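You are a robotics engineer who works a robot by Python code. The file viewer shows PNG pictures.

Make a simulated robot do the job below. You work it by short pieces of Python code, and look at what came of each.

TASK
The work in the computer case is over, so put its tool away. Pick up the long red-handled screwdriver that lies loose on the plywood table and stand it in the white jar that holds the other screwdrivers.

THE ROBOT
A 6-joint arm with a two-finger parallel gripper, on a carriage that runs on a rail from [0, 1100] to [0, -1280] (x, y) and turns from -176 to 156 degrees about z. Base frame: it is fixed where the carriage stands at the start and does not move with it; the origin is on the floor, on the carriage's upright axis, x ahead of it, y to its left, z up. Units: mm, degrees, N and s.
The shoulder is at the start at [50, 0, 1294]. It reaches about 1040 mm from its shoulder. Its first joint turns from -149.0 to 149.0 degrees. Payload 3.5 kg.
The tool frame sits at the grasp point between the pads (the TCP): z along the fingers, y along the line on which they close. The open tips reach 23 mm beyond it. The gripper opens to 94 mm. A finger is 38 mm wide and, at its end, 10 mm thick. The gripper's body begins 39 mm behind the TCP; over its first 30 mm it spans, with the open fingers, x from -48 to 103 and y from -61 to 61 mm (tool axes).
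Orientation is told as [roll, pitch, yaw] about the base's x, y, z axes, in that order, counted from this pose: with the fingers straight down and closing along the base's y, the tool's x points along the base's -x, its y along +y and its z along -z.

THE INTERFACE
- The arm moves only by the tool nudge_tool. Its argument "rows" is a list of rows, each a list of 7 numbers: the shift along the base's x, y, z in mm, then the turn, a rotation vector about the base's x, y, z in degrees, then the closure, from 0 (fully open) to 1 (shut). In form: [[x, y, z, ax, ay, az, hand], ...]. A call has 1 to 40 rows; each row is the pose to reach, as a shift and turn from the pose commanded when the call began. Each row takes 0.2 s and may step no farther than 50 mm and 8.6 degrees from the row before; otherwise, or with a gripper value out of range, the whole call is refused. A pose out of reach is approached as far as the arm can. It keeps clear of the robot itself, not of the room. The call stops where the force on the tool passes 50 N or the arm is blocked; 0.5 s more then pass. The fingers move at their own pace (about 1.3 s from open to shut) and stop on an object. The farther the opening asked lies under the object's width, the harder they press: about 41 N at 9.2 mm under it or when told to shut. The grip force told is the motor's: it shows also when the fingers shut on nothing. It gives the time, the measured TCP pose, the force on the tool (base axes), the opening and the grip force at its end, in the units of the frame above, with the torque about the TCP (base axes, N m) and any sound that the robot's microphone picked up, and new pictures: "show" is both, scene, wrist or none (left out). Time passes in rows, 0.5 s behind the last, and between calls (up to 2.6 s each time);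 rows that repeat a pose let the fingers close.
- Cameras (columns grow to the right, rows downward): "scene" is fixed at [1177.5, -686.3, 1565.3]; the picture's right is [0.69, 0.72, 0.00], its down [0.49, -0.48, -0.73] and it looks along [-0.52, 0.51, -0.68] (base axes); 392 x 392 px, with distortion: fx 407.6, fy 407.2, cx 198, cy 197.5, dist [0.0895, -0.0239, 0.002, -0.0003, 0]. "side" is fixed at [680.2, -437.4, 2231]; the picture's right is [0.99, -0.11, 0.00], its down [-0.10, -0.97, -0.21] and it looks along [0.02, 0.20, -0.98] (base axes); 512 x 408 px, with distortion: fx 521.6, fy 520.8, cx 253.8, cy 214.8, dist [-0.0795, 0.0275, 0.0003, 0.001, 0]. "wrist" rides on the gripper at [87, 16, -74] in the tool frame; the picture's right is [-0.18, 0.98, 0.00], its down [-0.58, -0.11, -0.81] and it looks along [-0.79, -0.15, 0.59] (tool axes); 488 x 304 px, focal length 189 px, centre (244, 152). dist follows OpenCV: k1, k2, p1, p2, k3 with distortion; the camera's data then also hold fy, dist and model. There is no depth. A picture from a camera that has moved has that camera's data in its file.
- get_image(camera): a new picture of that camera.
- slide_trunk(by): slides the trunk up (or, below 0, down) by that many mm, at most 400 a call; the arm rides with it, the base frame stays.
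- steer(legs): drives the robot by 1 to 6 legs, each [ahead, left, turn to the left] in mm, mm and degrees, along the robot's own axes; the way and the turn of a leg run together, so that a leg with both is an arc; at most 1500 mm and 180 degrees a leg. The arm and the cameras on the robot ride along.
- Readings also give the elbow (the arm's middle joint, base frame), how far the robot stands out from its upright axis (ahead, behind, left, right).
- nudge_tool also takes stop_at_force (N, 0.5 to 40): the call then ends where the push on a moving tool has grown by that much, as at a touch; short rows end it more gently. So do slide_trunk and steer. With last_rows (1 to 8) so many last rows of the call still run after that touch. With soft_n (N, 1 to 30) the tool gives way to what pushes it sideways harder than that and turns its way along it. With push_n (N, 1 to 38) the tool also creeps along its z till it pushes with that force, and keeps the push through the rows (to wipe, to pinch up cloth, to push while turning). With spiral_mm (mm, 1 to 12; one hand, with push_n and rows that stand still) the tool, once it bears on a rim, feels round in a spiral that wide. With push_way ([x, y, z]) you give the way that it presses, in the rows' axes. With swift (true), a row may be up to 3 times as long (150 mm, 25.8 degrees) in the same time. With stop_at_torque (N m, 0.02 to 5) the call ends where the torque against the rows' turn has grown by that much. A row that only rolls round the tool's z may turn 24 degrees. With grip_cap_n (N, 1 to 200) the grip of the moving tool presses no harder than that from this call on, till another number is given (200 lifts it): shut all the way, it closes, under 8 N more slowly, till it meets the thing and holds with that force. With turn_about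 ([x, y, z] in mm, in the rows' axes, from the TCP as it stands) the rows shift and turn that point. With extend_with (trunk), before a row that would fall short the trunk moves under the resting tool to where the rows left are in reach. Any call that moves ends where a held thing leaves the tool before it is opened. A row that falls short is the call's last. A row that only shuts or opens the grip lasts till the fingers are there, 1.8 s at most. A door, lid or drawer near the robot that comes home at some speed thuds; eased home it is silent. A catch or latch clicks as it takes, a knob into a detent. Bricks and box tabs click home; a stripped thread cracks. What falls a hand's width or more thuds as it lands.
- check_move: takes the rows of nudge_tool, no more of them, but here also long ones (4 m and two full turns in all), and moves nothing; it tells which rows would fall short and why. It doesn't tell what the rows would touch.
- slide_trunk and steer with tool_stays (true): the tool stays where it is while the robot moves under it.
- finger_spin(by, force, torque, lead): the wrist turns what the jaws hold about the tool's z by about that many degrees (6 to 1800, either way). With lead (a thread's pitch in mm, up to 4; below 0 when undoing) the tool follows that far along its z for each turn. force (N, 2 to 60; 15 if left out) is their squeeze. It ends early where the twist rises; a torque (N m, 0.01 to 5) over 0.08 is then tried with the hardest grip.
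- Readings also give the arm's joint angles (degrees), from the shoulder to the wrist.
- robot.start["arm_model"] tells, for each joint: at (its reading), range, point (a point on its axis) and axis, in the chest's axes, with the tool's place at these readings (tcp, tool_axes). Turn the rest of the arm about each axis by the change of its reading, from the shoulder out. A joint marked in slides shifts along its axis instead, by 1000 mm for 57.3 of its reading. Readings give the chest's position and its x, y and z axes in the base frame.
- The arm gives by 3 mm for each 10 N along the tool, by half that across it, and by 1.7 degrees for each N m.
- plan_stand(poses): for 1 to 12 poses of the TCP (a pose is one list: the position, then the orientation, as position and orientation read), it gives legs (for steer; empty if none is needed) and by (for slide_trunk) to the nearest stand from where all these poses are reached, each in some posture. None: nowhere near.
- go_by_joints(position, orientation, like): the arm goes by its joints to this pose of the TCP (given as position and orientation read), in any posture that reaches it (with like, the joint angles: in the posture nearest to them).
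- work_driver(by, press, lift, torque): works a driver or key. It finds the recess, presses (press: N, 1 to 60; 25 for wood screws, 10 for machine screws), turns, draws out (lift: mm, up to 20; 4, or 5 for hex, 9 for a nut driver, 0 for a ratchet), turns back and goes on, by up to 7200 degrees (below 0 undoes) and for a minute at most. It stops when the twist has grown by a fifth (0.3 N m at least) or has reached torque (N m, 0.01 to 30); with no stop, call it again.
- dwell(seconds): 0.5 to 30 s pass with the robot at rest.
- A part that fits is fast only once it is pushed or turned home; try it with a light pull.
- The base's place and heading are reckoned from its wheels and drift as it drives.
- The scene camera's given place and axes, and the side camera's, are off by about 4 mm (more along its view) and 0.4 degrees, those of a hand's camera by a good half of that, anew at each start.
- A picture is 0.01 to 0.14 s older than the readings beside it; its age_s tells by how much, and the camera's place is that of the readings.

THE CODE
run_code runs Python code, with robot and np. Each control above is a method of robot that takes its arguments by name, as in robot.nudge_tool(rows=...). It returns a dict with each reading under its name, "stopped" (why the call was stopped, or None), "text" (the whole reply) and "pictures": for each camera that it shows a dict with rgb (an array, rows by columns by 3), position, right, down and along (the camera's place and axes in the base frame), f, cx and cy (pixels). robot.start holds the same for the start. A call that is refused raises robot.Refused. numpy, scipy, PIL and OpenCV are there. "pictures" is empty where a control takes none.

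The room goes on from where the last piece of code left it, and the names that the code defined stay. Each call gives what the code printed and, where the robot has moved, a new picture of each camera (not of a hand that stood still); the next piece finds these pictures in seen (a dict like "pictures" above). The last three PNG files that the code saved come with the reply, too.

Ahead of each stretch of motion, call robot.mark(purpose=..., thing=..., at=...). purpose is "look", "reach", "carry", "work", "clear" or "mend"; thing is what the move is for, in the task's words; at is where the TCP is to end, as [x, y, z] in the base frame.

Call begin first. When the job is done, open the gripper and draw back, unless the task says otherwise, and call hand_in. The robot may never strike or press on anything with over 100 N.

Request:
begin()

```text
The code runs in /workdir/runs/start0.
t: 0.0
position: [620.9, -77.4, 1122.1]
orientation: [0.0, 0.0, 0.0]
ft_force: [-0.3, 0.4, -0.2]
torque: [0.01, 0.01, 0.02]
gripper_width: 94.2
grasp_force: 0.0
joint angles: [7.7, 0.0, 5.1, 5.1, 0.0, -90.0, -7.7]
elbow: [523.4, -63.2, 1293.5]
trunk travel left (down, up): [-819.0, 151.0]
robot x, y, heading: [-0.9, 1.3, 0.0]
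stands out: [670.0, 218.0, 1310.0, 1490.0]
chest position: [-0.1, -0.7, 1291.9]
chest axes: [[1.0, 0.0, 0.0], [0.0, 1.0, 0.0], [0.0, 0.0, 1.0]]
at 0 s; pictures: scene, wrist, side
```

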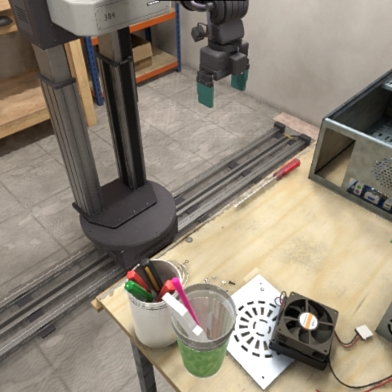

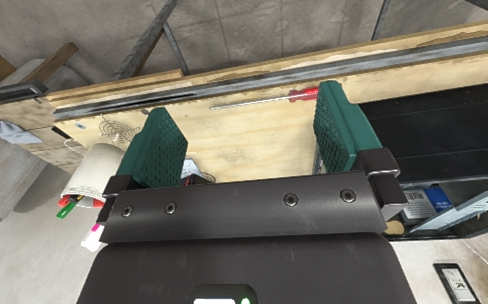

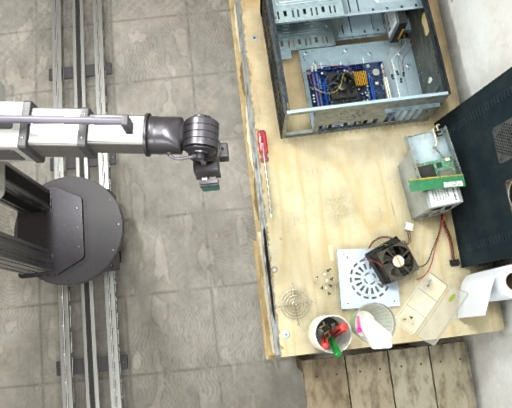

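```python
from PIL import Image
import cv2
s=robot.start
print({k:v for k,v in s.items() if k not in('pictures',)})
for k,p in s['pictures'].items():
    print(k,{a:b for a,b in p.items() if a!='rgb'})
    im=Image.fromarray(p['rgb']); im.resize((im.width*3,im.height*3),Image.LANCZOS).save(f'{k}0.png')
```

```text
{'stopped': None, 'text': 't: 0.0\nposition: [620.9, -77.4, 1122.1]\norientation: [0.0, 0.0, 0.0]\nft_force: [-0.3, 0.4, -0.2]\ntorque: [0.01, 0.01, 0.02]\ngripper_width: 94.2\ngrasp_force: 0.0\njoint angles: [7.7, 0.0, 5.1, 5.1, 0.0, -90.0, -7.7]\nelbow: [523.4, -63.2, 1293.5]\ntrunk travel left (down, up): [-819.0, 151.0]\nrobot x, y, heading: [-0.9, 1.3, 0.0]\nstands out: [670.0, 218.0, 1310.0, 1490.0]\nchest position: [-0.1, -0.7, 1291.9]\nchest axes: [[1.0, 0.0, 0.0], [0.0, 1.0, 0.0], [0.0, 0.0, 1.0]]', 't': 0.0, 'position': [620.9, -77.4, 1122.1], 'orientation': [0.0, 0.0, 0.0], 'ft_force': [-0.3, 0.4, -0.2], 'torque': [0.01, 0.01, 0.02], 'gripper_width': 94.2, 'grasp_force': 0.0, 'joint angles': [7.7, 0.0, 5.1, 5.1, 0.0, -90.0, -7.7], 'elbow': [523.4, -63.2, 1293.5], 'trunk travel left (down, up)': [-819.0, 151.0], 'robot x, y, heading': [-0.9, 1.3, 0.0], 'stands out': [670.0, 218.0, 1310.0, 1490.0], 'chest position': [-0.1, -0.7, 1291.9], 'chest axes': [[1.0, 0.0, 0.0], [0.0, 1.0, 0.0], [0.0, 0.0, 1.0]], 'arm_model': {'at': [7.72, 0.0, 5.06, 5.07, 0.0, -90.0, -7.72], 'range': [[-147.0, 147.0], [0.0, 0.0], [0.0, 14.0], [0.0, 14.0], [-164.0, 164.0], [-115.0, 115.0], [-172.0, 172.0]], 'point': [[50.0, 0.0, -110.0], [50.0, 0.0, 0.0], [415.1, -49.5, 0.0], [522.5, -64.0, 0.0], [522.5, -64.0, 0.0], [621.6, -77.5, 0.0], [621.6, -77.5, -65.0]], 'axis': [[0.0, 0.0, -1.0], [0.0, 0.0, 0.0], [0.991, -0.1343, 0.0], [0.991, -0.1343, 0.0], [0.991, -0.1343, 0.0], [-0.1343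, -0.9909, 0.0001], [0.0, -0.0001, -1.0]], 'slides': [False, False, True, True, False, False, False], 'tcp': [621.6, -77.5, -172.0], 'tool_axes': [[-1.0, 0.0, 0.0], [0.0, 1.0, -0.0001], [0.0, -0.0001, -1.0]]}}
scene {'position': array([1177.5, -686.3, 1565.3]), 'right': array([0.6946, 0.7194, 0.    ]), 'down': array([ 0.4927, -0.4757, -0.7287]), 'along': array([-0.5242,  0.5061, -0.6849]), 'f': 407.6, 'cx': 198.0, 'cy': 197.5, 'fy': 407.2, 'dist': array([ 0.0895, -0.0239,  0.002 , -0.0003,  0.    ]), 'model': 'radial', 'age_s': 0.044}
wrist {'position': array([ 534.5,  -63.7, 1195.8]), 'right': array([ 1.840e-01,  9.829e-01, -6.000e-04]), 'down': array([ 0.5816, -0.1083,  0.8062]), 'along': array([ 0.7924, -0.1487, -0.5916]), 'f': 189.4, 'cx': 244.0, 'cy': 152.0, 'age_s': 0.024}
side {'position': array([ 680.2, -437.4, 2231. ]), 'right': array([ 0.9943, -0.1069,  0.    ]), 'down': array([-0.1046, -0.9731, -0.2051]), 'along': array([ 0.0219,  0.2039, -0.9787]), 'f': 521.6, 'cx': 253.8, 'cy': 214.8, 'fy': 520.8, 'dist': array([-0.0795,  0.0275,  0.0003,  0.001 ,  0.    ]), 'model': 'radial', 'age_s': 0.078}
at 0 s; pictures: scene0.png, wrist0.png, side0.png
```

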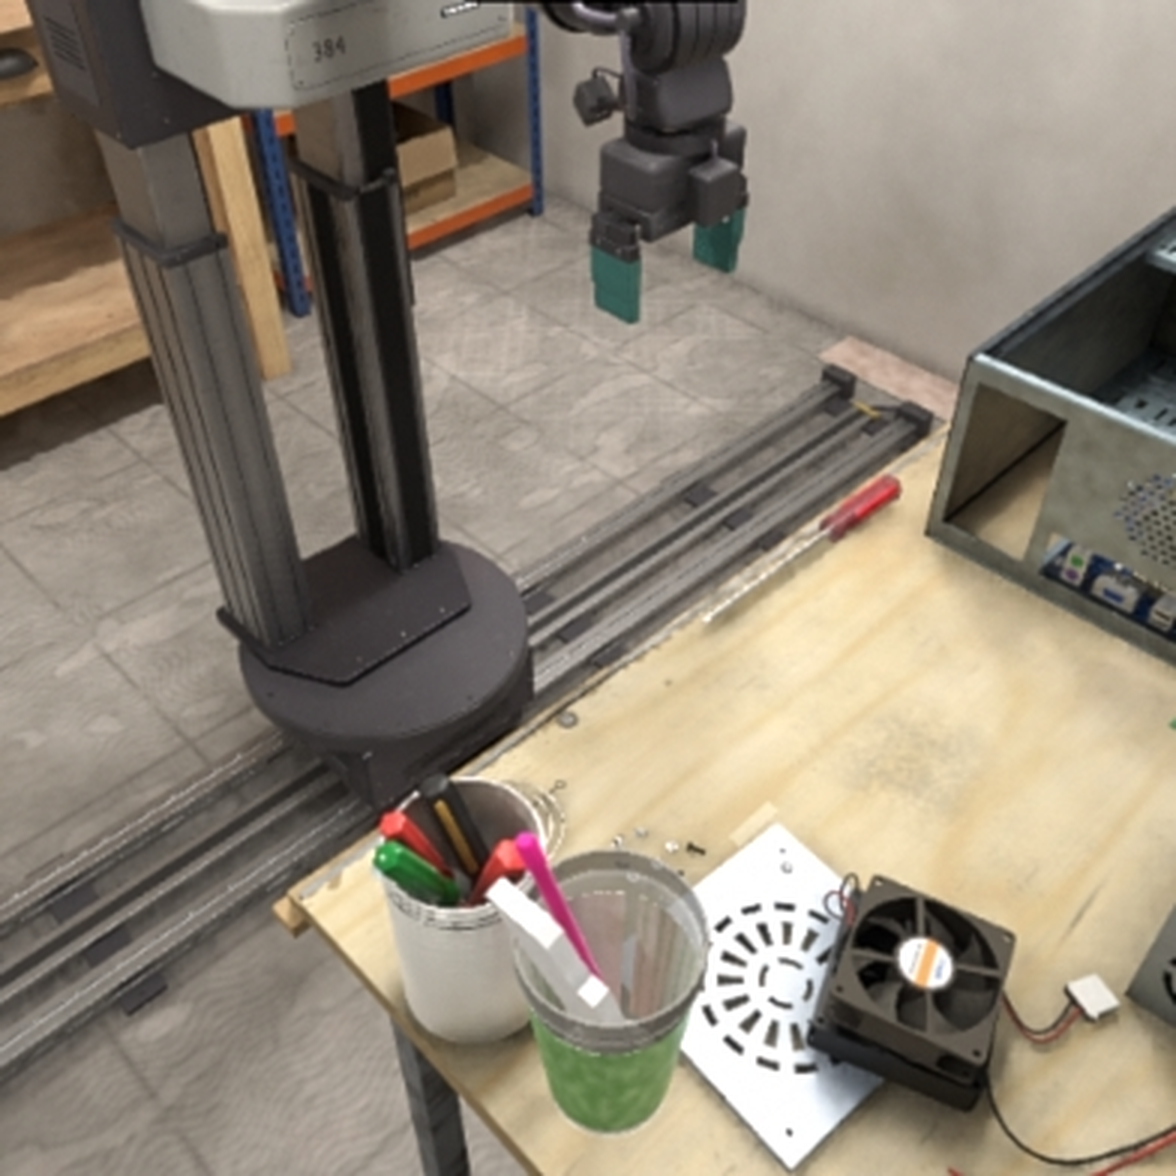

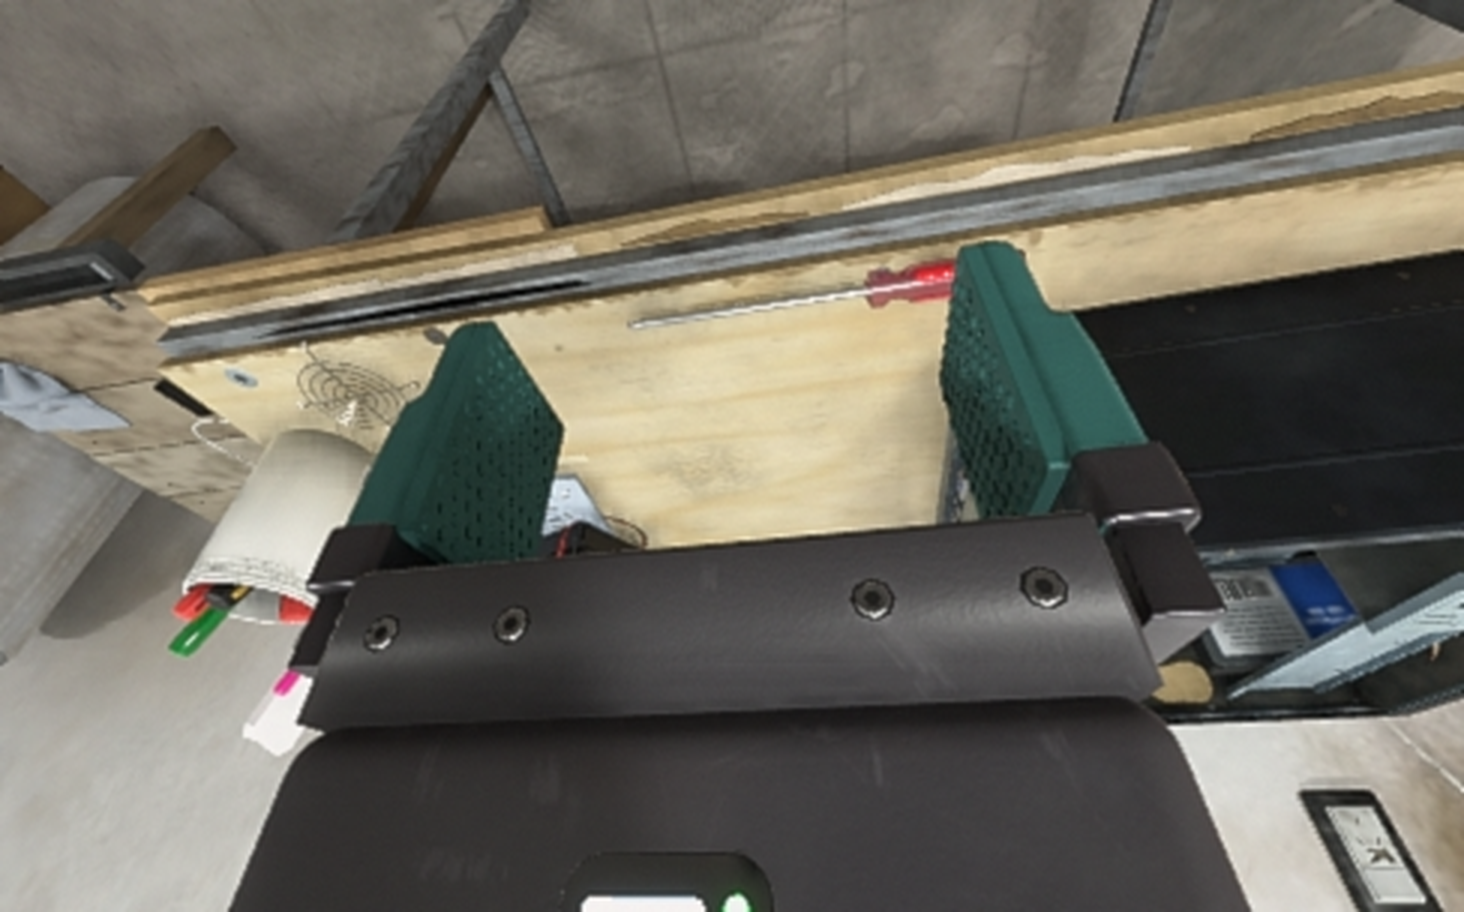

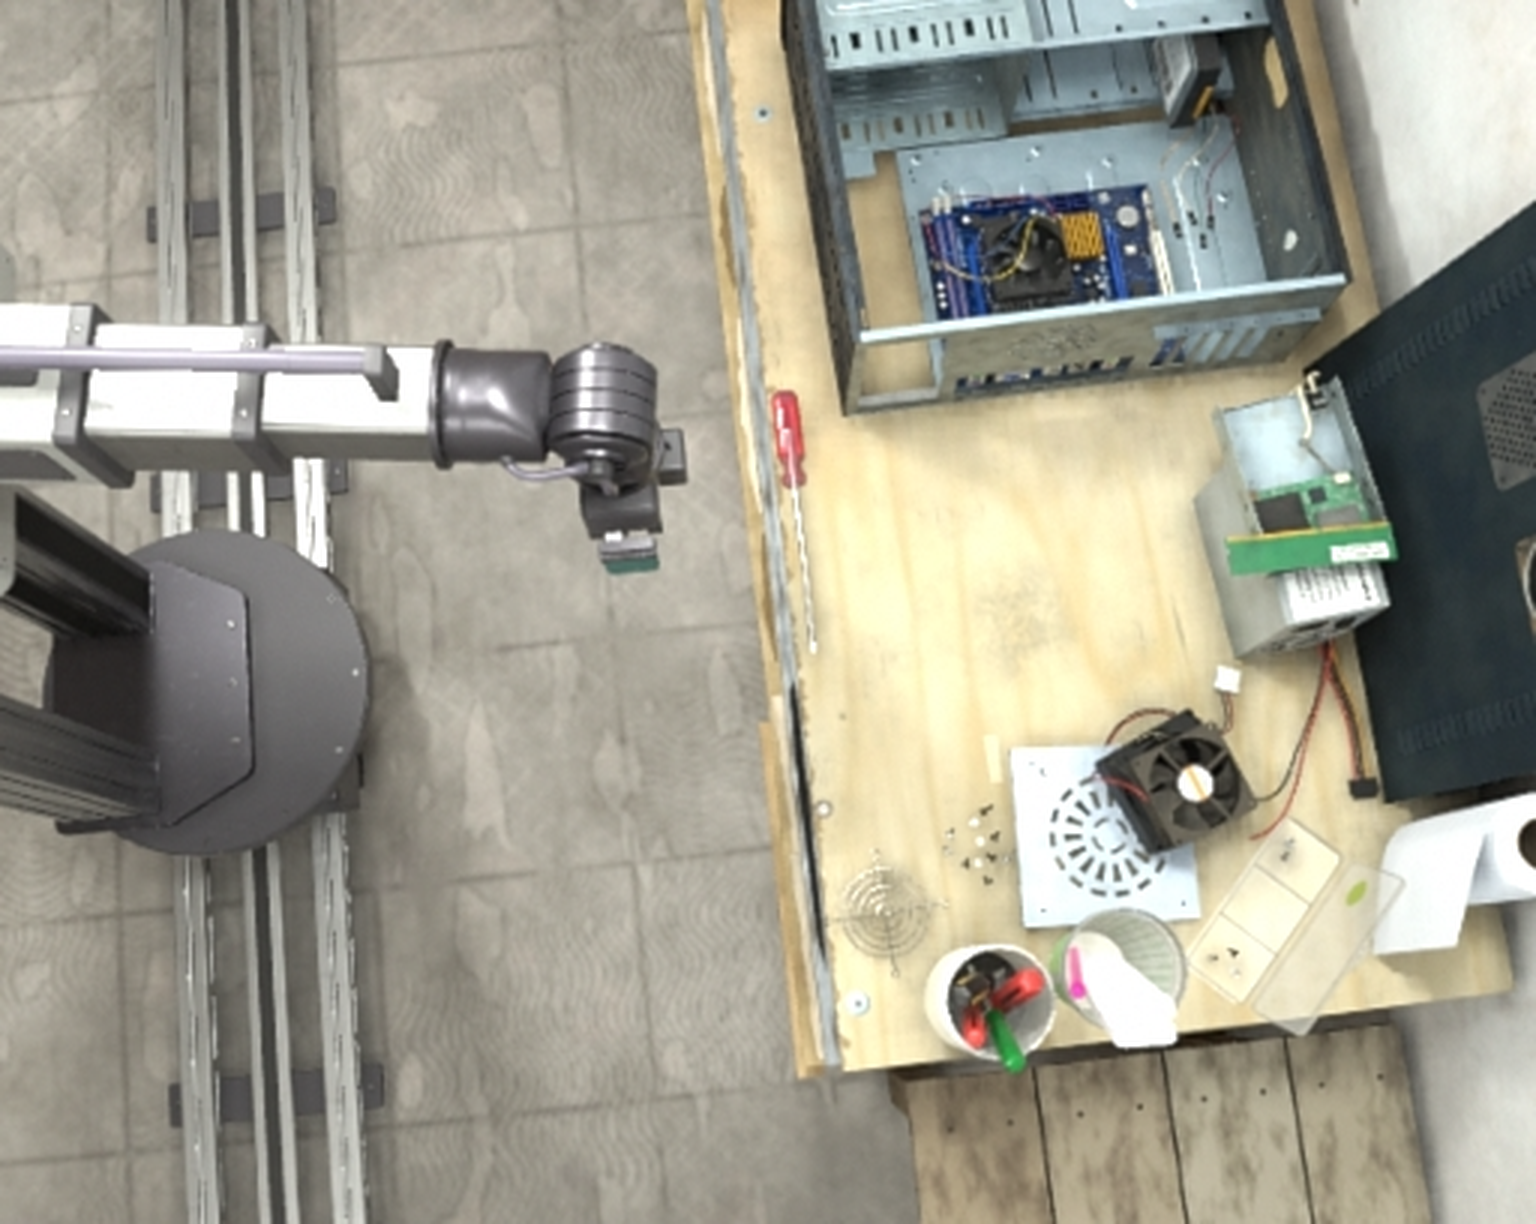

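```python
P0=robot.start['pictures']
def crop(p,x0,y0,x1,y1,sc,name,grid=10):
    im=Image.fromarray(p['rgb'][y0:y1,x0:x1]).resize(((x1-x0)*sc,(y1-y0)*sc),Image.BICUBIC)
    a=np.array(im).copy()
    if grid:
        for x in range((x0//grid+1)*grid,x1,grid):
            X=int((x-x0+.5)*sc); cv2.line(a,(X,0),(X,8),(0,0,255),1); cv2.putText(a,str(x),(X-12,20),0,.4,(0,0,255),1)
        for y in range((y0//grid+1)*grid,y1,grid):
            Y=int((y-y0+.5)*sc); cv2.line(a,(0,Y),(8,Y),(0,0,255),1); cv2.putText(a,str(y),(10,Y+4),0,.4,(0,0,255),1)
    Image.fromarray(a).save(name); return a
def K(p): return np.array([[p['f'],0,p['cx']],[0,p.get('fy',p['f']),p['cy']],[0,0,1.]])
def D(p): return np.array(p.get('dist',np.zeros(5)),float)
def Rm(p): return np.array([p['right'],p['down'],p['along']],float)
def ray(p,uv):
    n=cv2.undistortPoints(np.array([[uv]],float),K(p),D(p))[0,0]
    d=Rm(p).T@np.array([n[0],n[1],1]); return np.array(p['position'],float),d/np.linalg.norm(d)
def proj(p,X):
    X=np.atleast_2d(np.array(X,float)); c=(X-p['position'])@Rm(p).T
    return cv2.projectPoints(c,np.zeros(3),np.zeros(3),K(p),D(p))[0][:,0]
def tri(*obs):
    A=np.zeros((3,3));b=np.zeros(3);rs=[]
    for p,uv in obs:
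        o,d=ray(p,uv);M=np.eye(3)-np.outer(d,d);A+=M;b+=M@o;rs.append((o,M))
    X=np.linalg.solve(A,b);return X,[round(float(np.linalg.norm(M@(X-o))),1) for o,M in rs]
def onz(p,uv,z):
    o,d=ray(p,uv);return o+d*(z-o[2])/d[2]
crop(P0['scene'],220,140,330,220,10,'a.png')
crop(P0['side'],235,115,305,230,10,'b.png')
crop(P0['wrist'],195,65,345,130,8,'c.png')
```

```text
at 0 s; pictures: a.png, b.png, c.png
```

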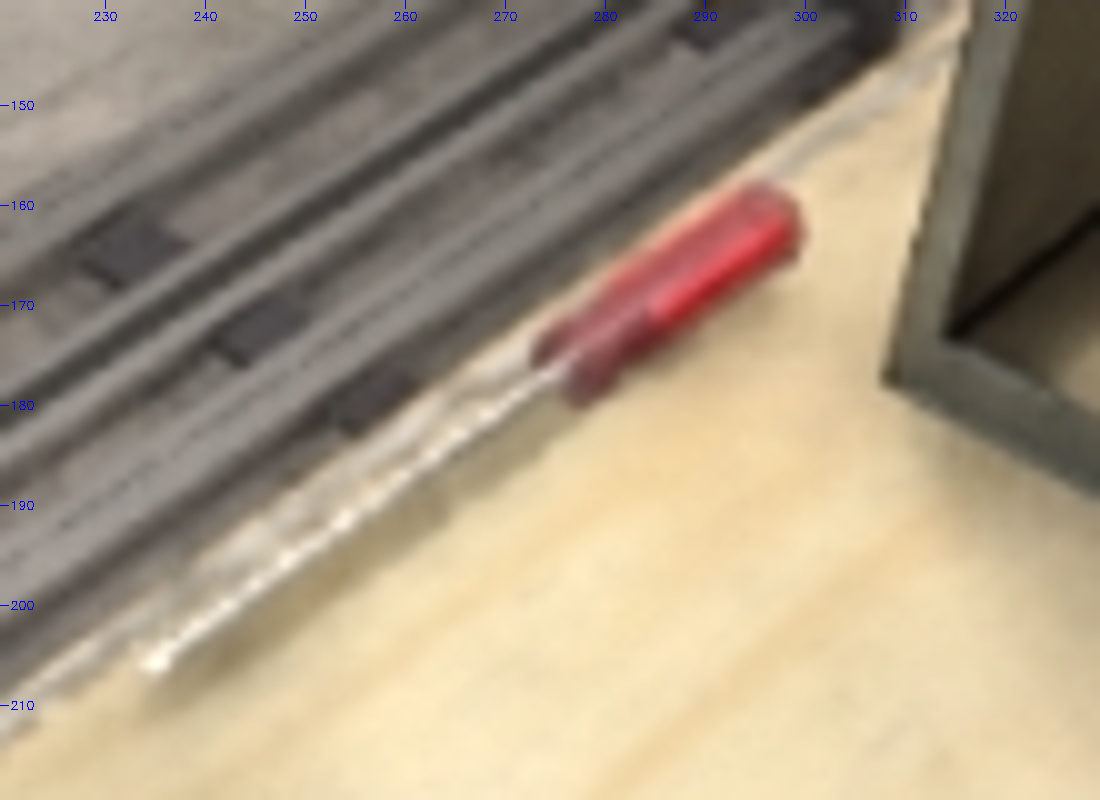

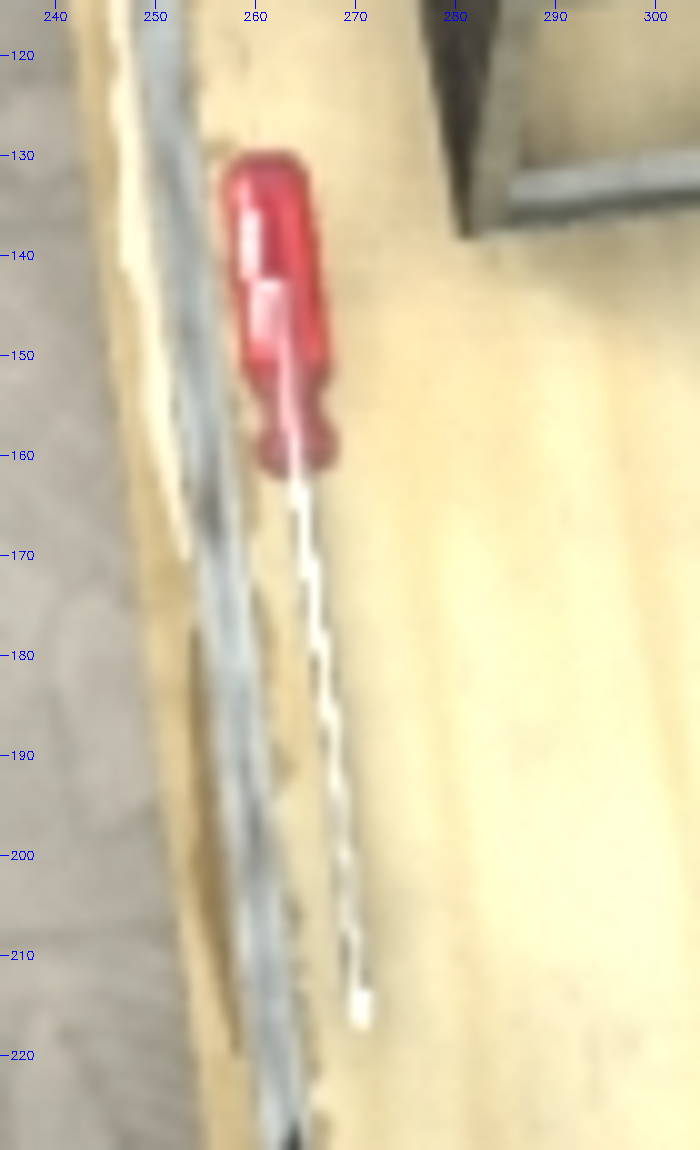

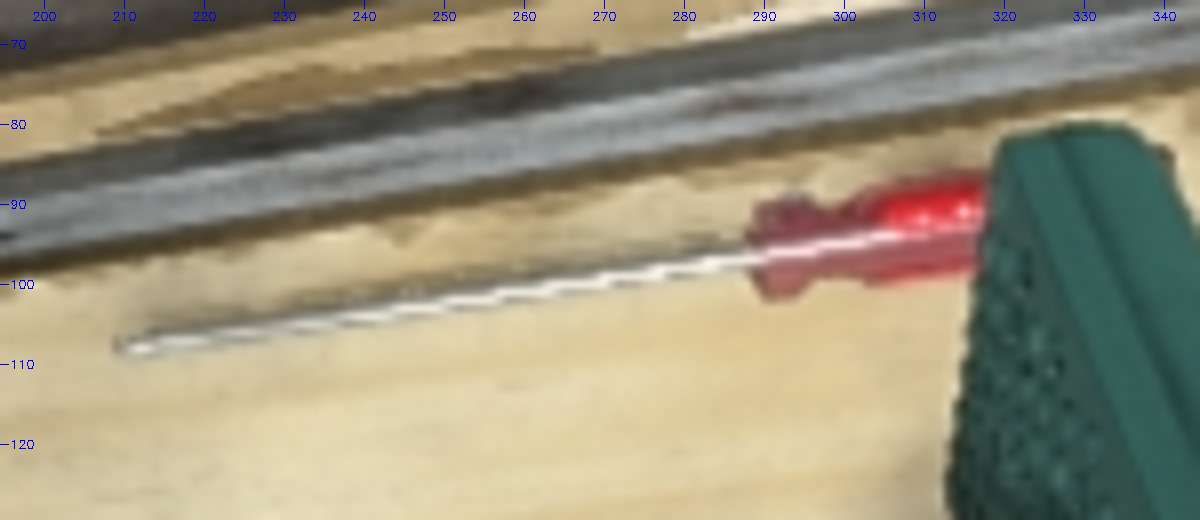

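```python
sc,sd,wr=P0['scene'],P0['side'],P0['wrist']
np.set_printoptions(precision=1,suppress=True)
print('tip',tri((sc,(234.2,206.5)),(sd,(270.6,217)),(wr,(209,108))), tri((sc,(234.2,206.5)),(sd,(270.6,217))))
print('neck',tri((sc,(275.7,176.6)),(sd,(264.3,162.2)),(wr,(288.5,96.5))),tri((sc,(275.7,176.6)),(sd,(264.3,162.2))))
print('butt',tri((sc,(297.2,161)),(sd,(260.7,130))))
print('case corner bottom',tri((sc,(308,177.8)),(sd,(281,138))))
print('case corner top',tri((sc,(324,118)),(sd,(286,111.5))))
print('screw head',tri((sc,(189,239.5)),(sd,(274.5,269)),(wr,(144.5,112))))
print('spot',tri((sc,(222.5,227.5)),(sd,(280.5,238.5)),(wr,(186,115.5))))
print('plate corner',tri((sc,(259,274)),(sd,(337,249))))
crop(P0['scene'],110,245,250,385,8,'a.png')
crop(P0['side'],295,295,405,370,11,'b.png')
crop(P0['wrist'],45,130,135,255,9,'c.png')
```

```text
tip (array([ 756.2, -171.8,  917.3]), [4.6, 4.8, 1.2]) (array([ 755. , -169.8,  913.2]), [4.4, 4.4])
neck (array([756.8, -24.1, 918.5]), [5.5, 5.1, 1.5]) (array([755.9, -21.4, 915.4]), [5.1, 5.1])
butt (array([755.6,  68.6, 914.7]), [3.8, 3.8])
case corner bottom (array([807.9,  43.7, 905.1]), [3.8, 3.8])
case corner top (array([ 810.6,   45.7, 1076.8]), [2.7, 2.7])
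screw head (array([ 750.6, -305.8,  906.9]), [3.8, 3.8, 1.3])
spot (array([ 775.4, -229. ,  905.8]), [4.0, 4.3, 1.3])
plate corner (array([ 913.7, -271.6,  911.6]), [3.3, 3.3])
at 0 s; pictures: a.png, b.png, c.png
```

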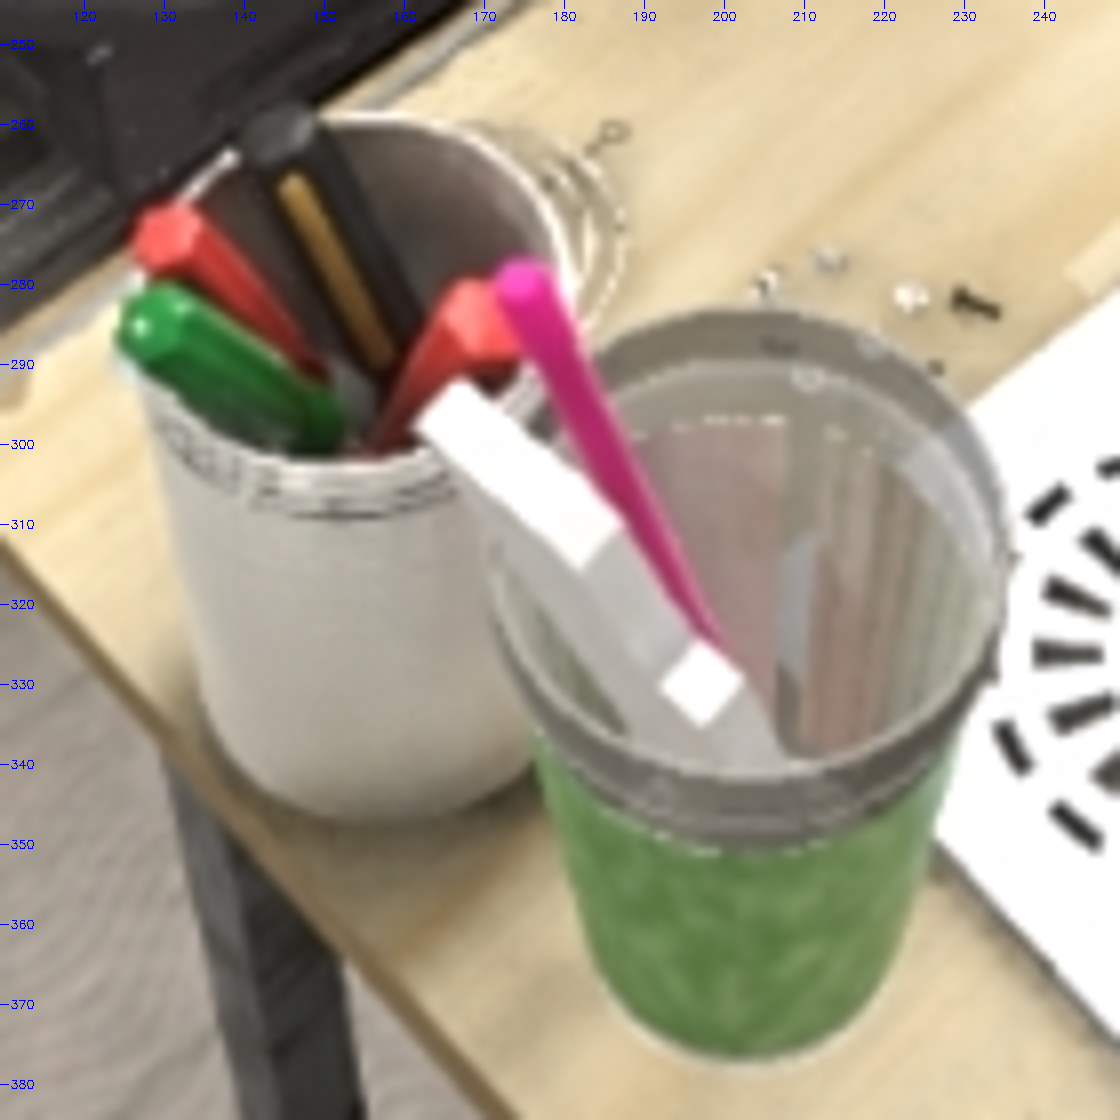

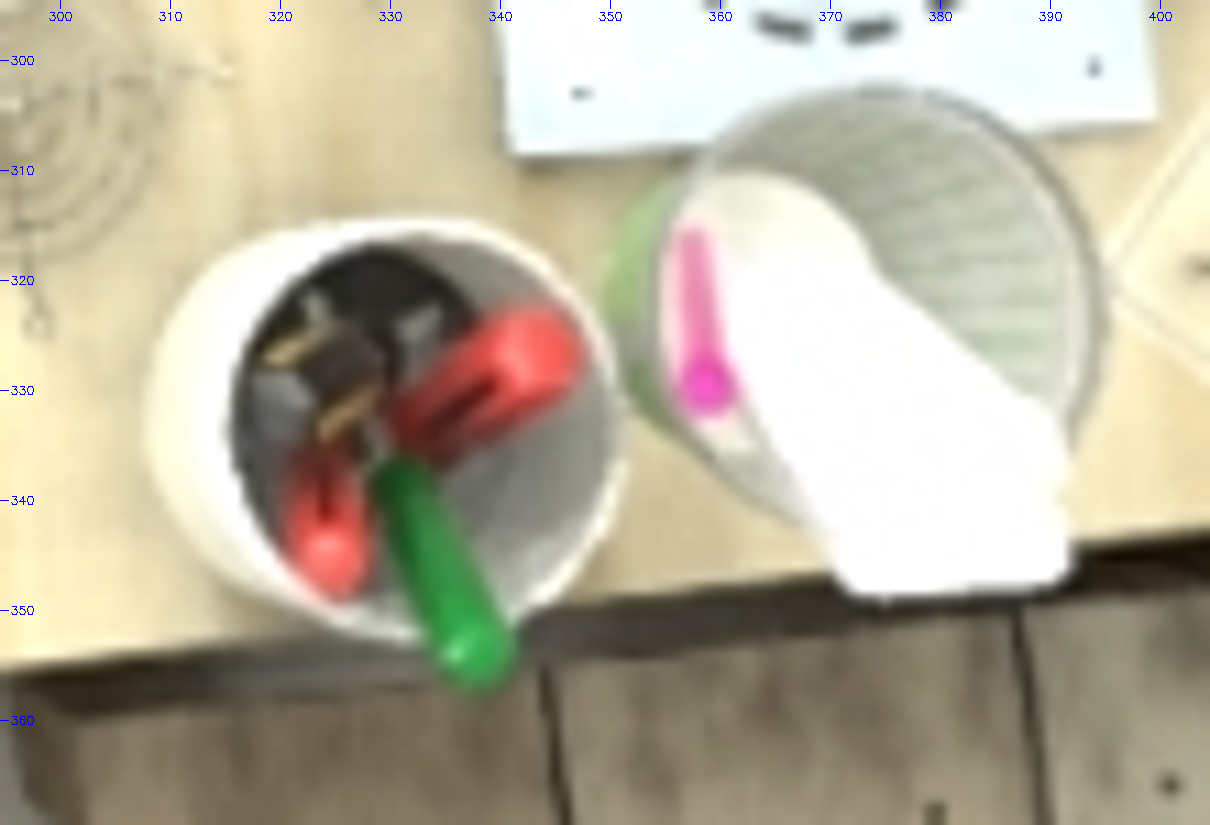

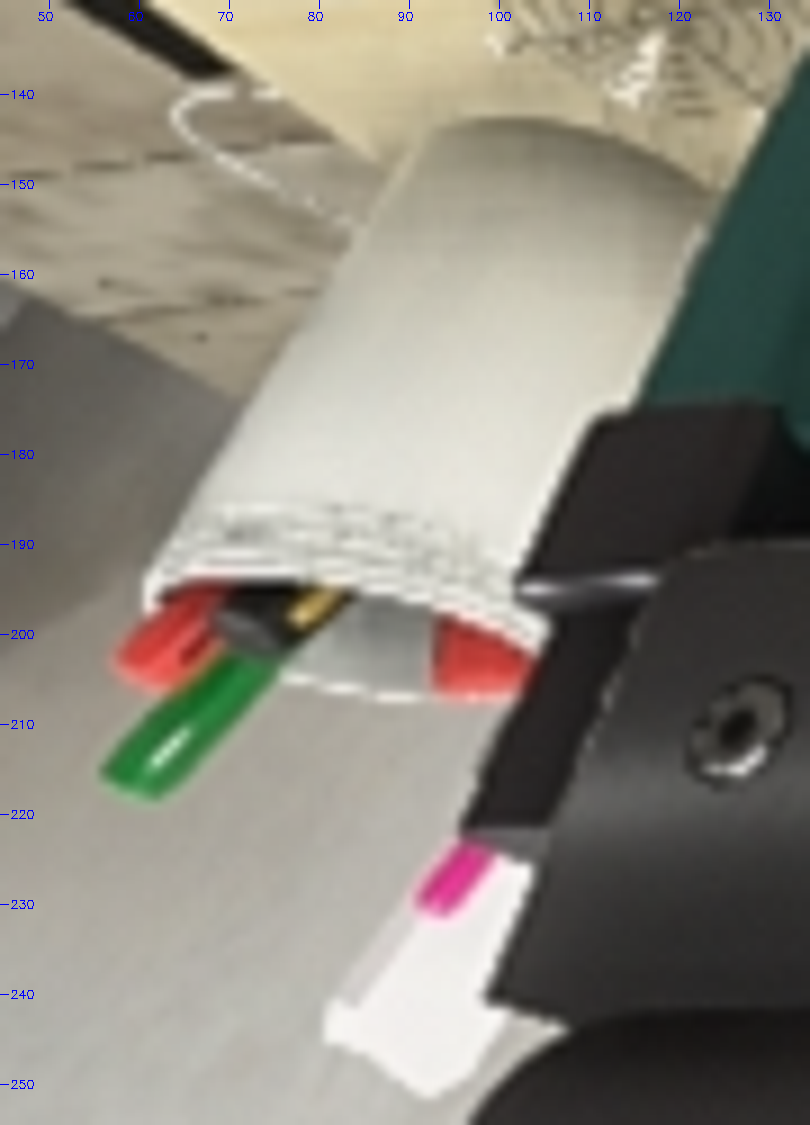

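```python
print('rim c',tri((sc,(154,280.7)),(sd,(333,333.5))))
print('green',tri((sc,(128.5,285.5)),(sd,(338,354)),(wr,(60,216))))
print('red1',tri((sc,(130.5,274)),(sd,(324.5,345)),(wr,(61,204))))
print('black',tri((sc,(144,261.5)),(sd,(325,328.5)),(wr,(72,199.5))))
print('red2',tri((sc,(170,284)),(sd,(343,326.5))))
print('pink',tri((sc,(174.5,280)),(sd,(358.7,329.5)),(wr,(93,230))))
crop(P0['scene'],185,20,260,120,10,'a.png')
crop(P0['side'],175,105,240,200,10,'b.png')
for sy in(-1,1):
  for sx in (-1,1):
    for w in (47,57):
        X=[620.9+19*sx,-77.4+w*sy,1122.1-23]
        print(X,proj(sc,X),proj(sd,X),proj(wr,X))
```

```text
rim c (array([ 856.7, -476.2, 1031.9]), [3.0, 3.0])
green (array([ 857.8, -520.4, 1067.3]), [2.5, 3.4, 1.4])
red1 (array([ 833. , -499.8, 1051.7]), [2.3, 2.9, 1.5])
black (array([ 831.3, -468.2, 1049.1]), [1.8, 5.7, 4.2])
red2 (array([ 880.7, -463.5, 1035.2]), [2.8, 2.8])
pink (array([ 906.4, -474. , 1085.5]), [2.8, 2.7, 1.4])
[601.9, -124.4, 1099.1] [[200.  102.2]] [[204.2 186.2]] [[169.3 101. ]]
[601.9, -134.4, 1099.1] [[196.7 103.8]] [[204.6 190.5]] [[154.8 103.4]]
[639.9, -124.4, 1099.1] [[212.2 108.7]] [[221.1 184.5]] [[193.1 139.2]]
[639.9, -134.4, 1099.1] [[209.  110.4]] [[221.5 188.8]] [[181.3 140.7]]
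[601.9, -30.400000000000006, 1099.1] [[229.   87.6]] [[200.7 146.8]] [[325.   76.1]]
[601.9, -20.400000000000006, 1099.1] [[231.9  86.1]] [[200.3 142.7]] [[344.  73.]]
[639.9, -30.400000000000006, 1099.1] [[241.2  93.5]] [[217.2 145.1]] [[316.8 123.7]]
[639.9, -20.400000000000006, 1099.1] [[244.2  91.9]] [[216.9 140.9]] [[331.5 121.9]]
at 0 s; pictures: a.png, b.png
```

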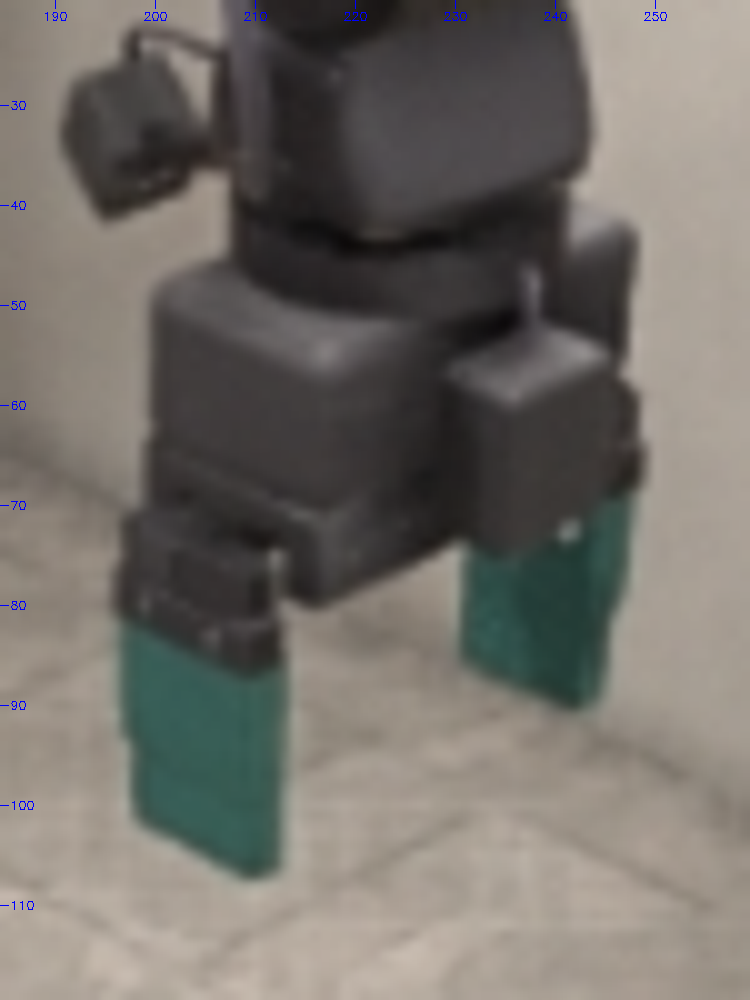

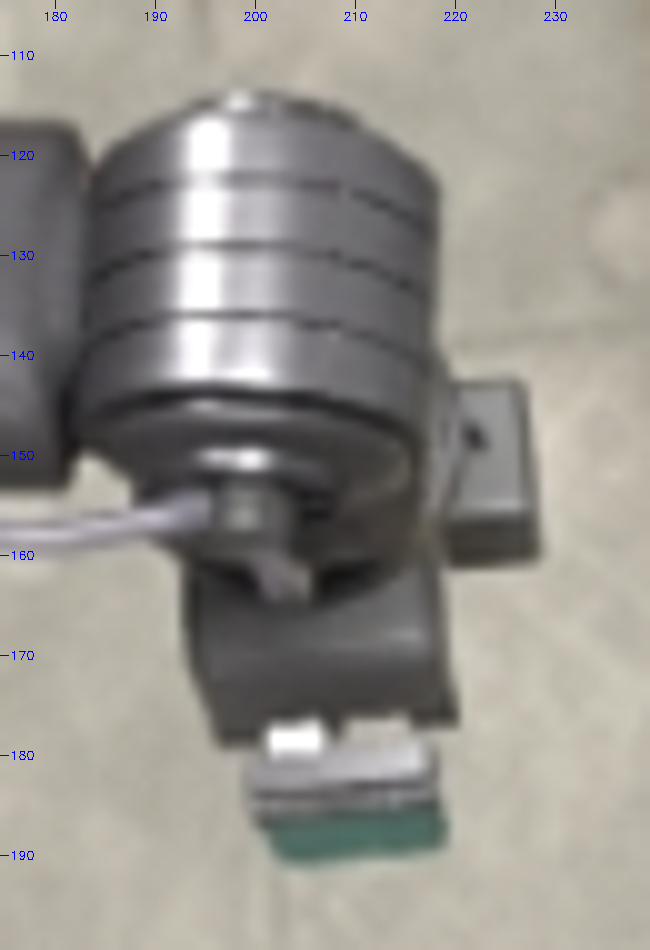

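```python
from scipy.optimize import least_squares
from scipy.spatial.transform import Rotation as Rot
def adj(p,v):
    q=dict(p); R=Rm(p); R2=Rot.from_rotvec(np.radians(v[3:6])).as_matrix()@R
    q['position']=np.array(p['position'])+R.T@v[:3]; q['right'],q['down'],q['along']=R2; return q
free={'tip':[('scene',sc,(234.2,206.5)),('side',sd,(270.6,217)),('wrist',wr,(209,108))],
'neck':[('scene',sc,(275.7,176.6)),('side',sd,(264.3,162.2)),('wrist',wr,(288.5,96.5))],
'butt':[('scene',sc,(297.2,161)),('side',sd,(260.7,130))],
'ccb':[('scene',sc,(308,177.8)),('side',sd,(281,138))],
'cct':[('scene',sc,(324,118)),('side',sd,(286,111.5))],
'screw':[('scene',sc,(189,239.5)),('side',sd,(274.5,269)),('wrist',wr,(144.5,112))],
'spot':[('scene',sc,(222.5,227.5)),('side',sd,(280.5,238.5)),('wrist',wr,(186,115.5))],
'plate':[('scene',sc,(259,274)),('side',sd,(337,249))],
'rim':[('scene',sc,(154,280.7)),('side',sd,(333,333.5))],
'green':[('scene',sc,(128.5,285.5)),('side',sd,(338,354)),('wrist',wr,(60,216))],
'red1':[('scene',sc,(130.5,274)),('side',sd,(324.5,345)),('wrist',wr,(61,204))],
'black':[('scene',sc,(144,261.5)),('side',sd,(325,328.5)),('wrist',wr,(72,199.5))],
'red2':[('scene',sc,(170,284)),('side',sd,(343,326.5))],
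'pink':[('scene',sc,(174.5,280)),('side',sd,(358.7,329.5)),('wrist',wr,(93,230))]}
known=[('side',sd,[620.9,-134.4,1099.1],(210.5,189.9)),
('scene',sc,[620.9,-134.4,1099.1],(203.7,104.8)),('scene',sc,[639.9,-129.4,1099.1],(211,107.2)),
('scene',sc,[620.9,-30.4,1099.1],(236.3,88.3)),('scene',sc,[639.9,-25.4,1099.1],(243.3,90.2))]
idx={'scene':0,'side':6,'wrist':12}
def bundle():
    names=list(free)
    x0=np.r_[np.zeros(18),np.concatenate([tri(*[(p,uv) for _,p,uv in free[n]])[0] for n in names])]
    sig=np.array([3,3,5,.3,.3,.3]*2+[1.5,1.5,2.5,.2,.2,.2])
    def res(x):
        r=[x[:18]/sig]
        for i,n in enumerate(names):
            for c,p,uv in free[n]: r.append((proj(adj(p,x[idx[c]:idx[c]+6]),x[18+3*i:21+3*i])[0]-uv)/.7)
        for c,p,X,uv in known: r.append((proj(adj(p,x[idx[c]:idx[c]+6]),X)[0]-uv)/.6)
        return np.concatenate(r)
    o=least_squares(res,x0,loss='soft_l1')
    return {c:o.x[i:i+6] for c,i in idx.items()},{n:o.x[18+3*i:21+3*i] for i,n in enumerate(names)},o
cal,pts,o=bundle()
print(cal);[print(n,v) for n,v in pts.items()];print(o.fun)
SC,SD,WR=adj(sc,cal['scene']),adj(sd,cal['side']),adj(wr,cal['wrist'])
crop(sd,235,0,320,145,7,'a.png')
crop(sc,290,60,392,220,7,'b.png')
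print(proj(SC,wr['position']))
print(robot.check_move(rows=[[139,83,-100,0,0,-90,0.5],[139,83,-190,0,0,-90,0.5]])['text'])
```

```text
{'scene': array([-0.3,  1. ,  1.2,  0.2,  0.1, -0.1]), 'side': array([ 0.4,  0.1, -0.5, -0. , -0.3, -0. ]), 'wrist': array([ 0.5, -0.3,  0.7, -0. , -0.1, -0. ])}
tip [ 759.9 -173.1  913.6]
neck [760.3 -24.2 914.1]
butt [759.8  66.  912.5]
ccb [812.1  40.9 903.2]
cct [ 814.3   43.8 1074. ]
screw [ 754.  -307.7  903.9]
spot [ 779.1 -230.6  902.4]
plate [ 917.9 -275.1  913.3]
rim [ 861.3 -478.6 1034.7]
green [ 861.3 -522.2 1066.4]
red1 [ 836.5 -502.  1050.5]
black [ 830.3 -470.7 1046.6]
red2 [ 885.1 -466.1 1038. ]
pink [ 910.1 -476.3 1084.5]
[-0.1  0.3  0.2  0.7  0.4 -0.4  0.1  0.  -0.1 -0.  -0.9 -0.   0.3 -0.2
  0.3 -0.2 -0.4 -0.  -0.4 -0.   0.5 -0.5 -0.1 -0.1 -0.6  0.   0.5 -0.6
 -0.1 -0.1  0.1 -0.  -0.1  0.1  0.2 -0.  -0.1  0.1  0.7 -0.1 -0.5  0.6
 -0.4 -0.1  0.1  0.1  0.3  0.  -0.2 -0.1  0.3 -0.1  0.  -0.1  0.1 -0.
 -0.1  0.1 -0.4  0.1  0.2 -0.6 -0.   0.2  0.1 -0.6 -0.4 -0.   0.2 -0.2
  0.2  0.3 -0.1 -0.2  0.8  0.1 -7.4  3.9  0.3  0.5 -0.2  0.   0.1 -0.3
  0.  -0.3  0.2  0.5  0.2 -0.2 -0.2 -0.3 -0.3  0.2  0.7  0.3 -0.7 -0.2
  0.4  0.3]
[[199.2  38.8]]
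would fall short: row 1, 2 (row 1: the arm can't take that pose from this posture; short by 188.0 mm and 89.0 degrees; no clear posture reaches the last pose from here; with extend_with the robot looks for a place from which the rows are in reach)
at 0 s; pictures: scene, wrist, side, a.png, b.png
```

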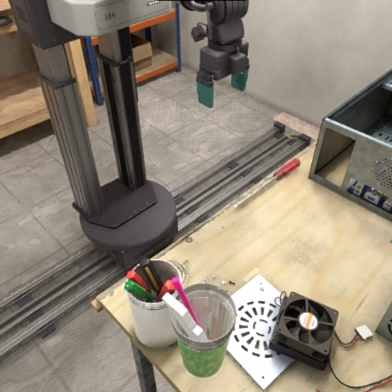

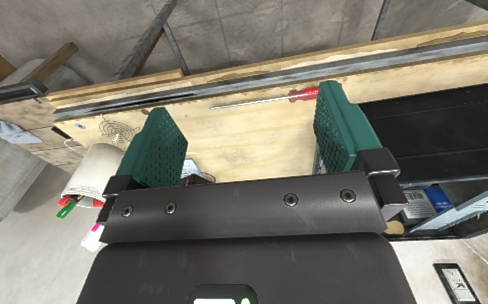

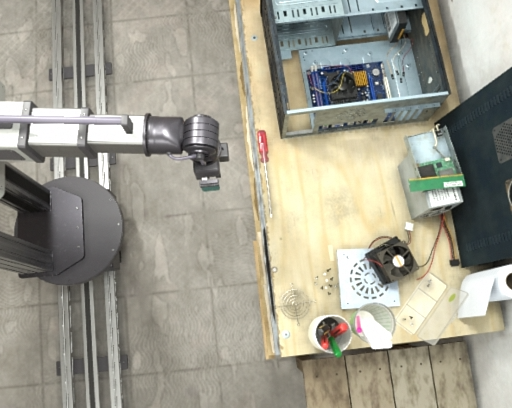

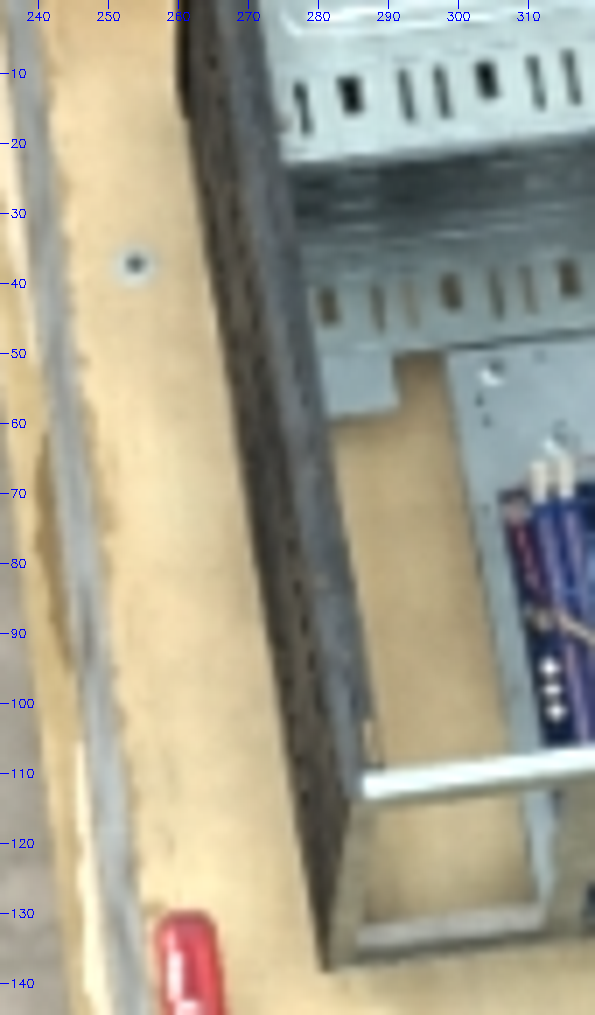

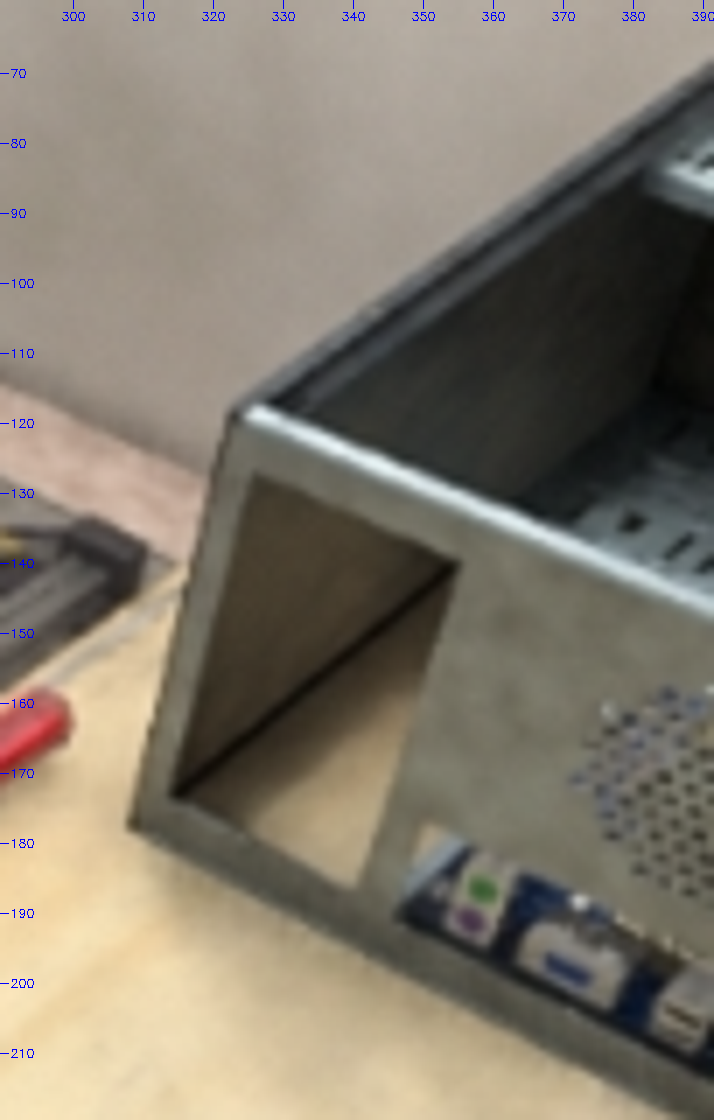

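```python
print('wall',onz(SD,(280.3,138),903),onz(SD,(274.7,100),903),onz(SD,(268,60),903),onz(SD,(261.8,20),903))
print('front',onz(SD,(319,134.6),903))
print('table edge',onz(SD,(254.5,125),903),onz(SD,(258.5,160),903),onz(WR,(288,84),903))
print('handle width',onz(SD,(257.5,140),913),onz(SD,(266.4,139),913),onz(WR,(311,86.8),913),onz(WR,(311,99),913))
print('handle parts',onz(WR,(303,94.5),913),onz(WR,(299,95),913),onz(WR,(292.5,96),913))
print('body',onz(SD,(193,168),1195),onz(SD,(218,168),1195),onz(SD,(196,179),1161),onz(SD,(220.3,177),1161))
print(tri((SC,(216,80.3)),(SD,(220.3,177))), tri((SC,(217,54)),(SD,(217,168))))
print('box',tri((SC,(235.5,57.5)),(SD,(227.5,155))), tri((SC,(236,75.5)),(SD,(228.3,160.3))),tri((SC,(245,54)),(SD,(227,142.5))))
for dz in(-20,-40,-60,-80,-120,30,60,100):
    print(dz,robot.check_move(rows=[[0,0,dz,0,0,0,0]])['text'])
print(robot.check_move(rows=[[139,83,0,0,0,-90,0]])['text'])
print(robot.check_move(rows=[[139*t,83*t,-100*t,0,0,-90*t,0] for t in np.linspace(0,1,16)[1:]])['text'])
```

```text
wall [810.5  41.4 903. ] [808.4 152.8 903. ] [803.9 275.1 903. ] [800.8 402.9 903. ]
front [915.6  40.2 903. ]
table edge [745.4  85.9 903. ] [745.3 -14.1 903. ] [742.4 -23.6 903. ]
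handle width [748.3  38.7 913. ] [772.2  38.9 913. ] [748.   13.8 913. ] [774.5  16.3 913. ]
handle parts [761.7   1.4 913. ] [761.5  -5.6 913. ] [761.6 -17.  913. ]
body [ 594.2 -109.8 1195. ] [ 645.8 -115.4 1195. ] [ 595.7 -124.1 1161. ] [ 647.6 -125.3 1161. ]
(array([ 647.7, -126. , 1163.3]), [0.0, 0.0]) (array([ 644.3, -121.7, 1215.4]), [0.1, 0.1])
box (array([ 668.1,  -93.5, 1207.1]), [0.1, 0.1]) (array([ 669.1,  -91.6, 1168.8]), [1.3, 1.3]) (array([ 669.5,  -66.2, 1206. ]), [0.5, 0.5])
-20 would fall short: row 1 (row 1: the arm can't take that pose from this posture; short by 20.0 mm and 0.0 degrees; no clear posture reaches the last pose from here; with extend_with the robot looks for a place from which the rows are in reach)
-40 would fall short: row 1 (row 1: the arm can't take that pose from this posture; short by 39.0 mm and 0.0 degrees; no clear posture reaches the last pose from here; with extend_with the robot looks for a place from which the rows are in reach)
-60 would fall short: row 1 (row 1: the arm can't take that pose from this posture; short by 60.0 mm and 0.0 degrees; no clear posture reaches the last pose from here; with extend_with the robot looks for a place from which the rows are in reach)
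-80 would fall short: row 1 (row 1: the arm can't take that pose from this posture; short by 79.0 mm and 0.0 degrees; no clear posture reaches the last pose from here; with extend_with the robot looks for a place from which the rows are in reach)
-120 would fall short: row 1 (row 1: the arm can't take that pose from this posture; short by 119.0 mm and 0.0 degrees; no clear posture reaches the last pose from here; with extend_with the robot looks for a place from which the rows are in reach)
30 would fall short: row 1 (row 1: the arm can't take that pose from this posture; short by 30.0 mm and 0.0 degrees; no clear posture reaches the last pose from here; with extend_with the robot looks for a place from which the rows are in reach)
60 would fall short: row 1 (row 1: the arm can't take that pose from this posture; short by 60.0 mm and 0.0 degrees; no clear posture reaches the last pose from here; with extend_with the robot looks for a place from which the rows are in reach)
100 would fall short: row 1 (row 1: the arm can't take that pose from this posture; short by 101.0 mm and 0.0 degrees; the last pose is in reach with the trunk moved by 100.0 mm; with extend_with the robot looks for a place from which the rows are in reach)
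every row is in reach
would fall short: row 1, 2, 3, 4, 5, 6, 7, 8, 9, 10, 11, 12, 13, 14, 15 (row 1: the arm can't take that pose from this posture; short by 11.0 mm and 5.0 degrees; the last pose is in reach with the trunk moved by -100.0 mm; with extend_with the robot looks for a place from which the rows are in reach)
at 0 s; pictures: scene, wrist, side
```

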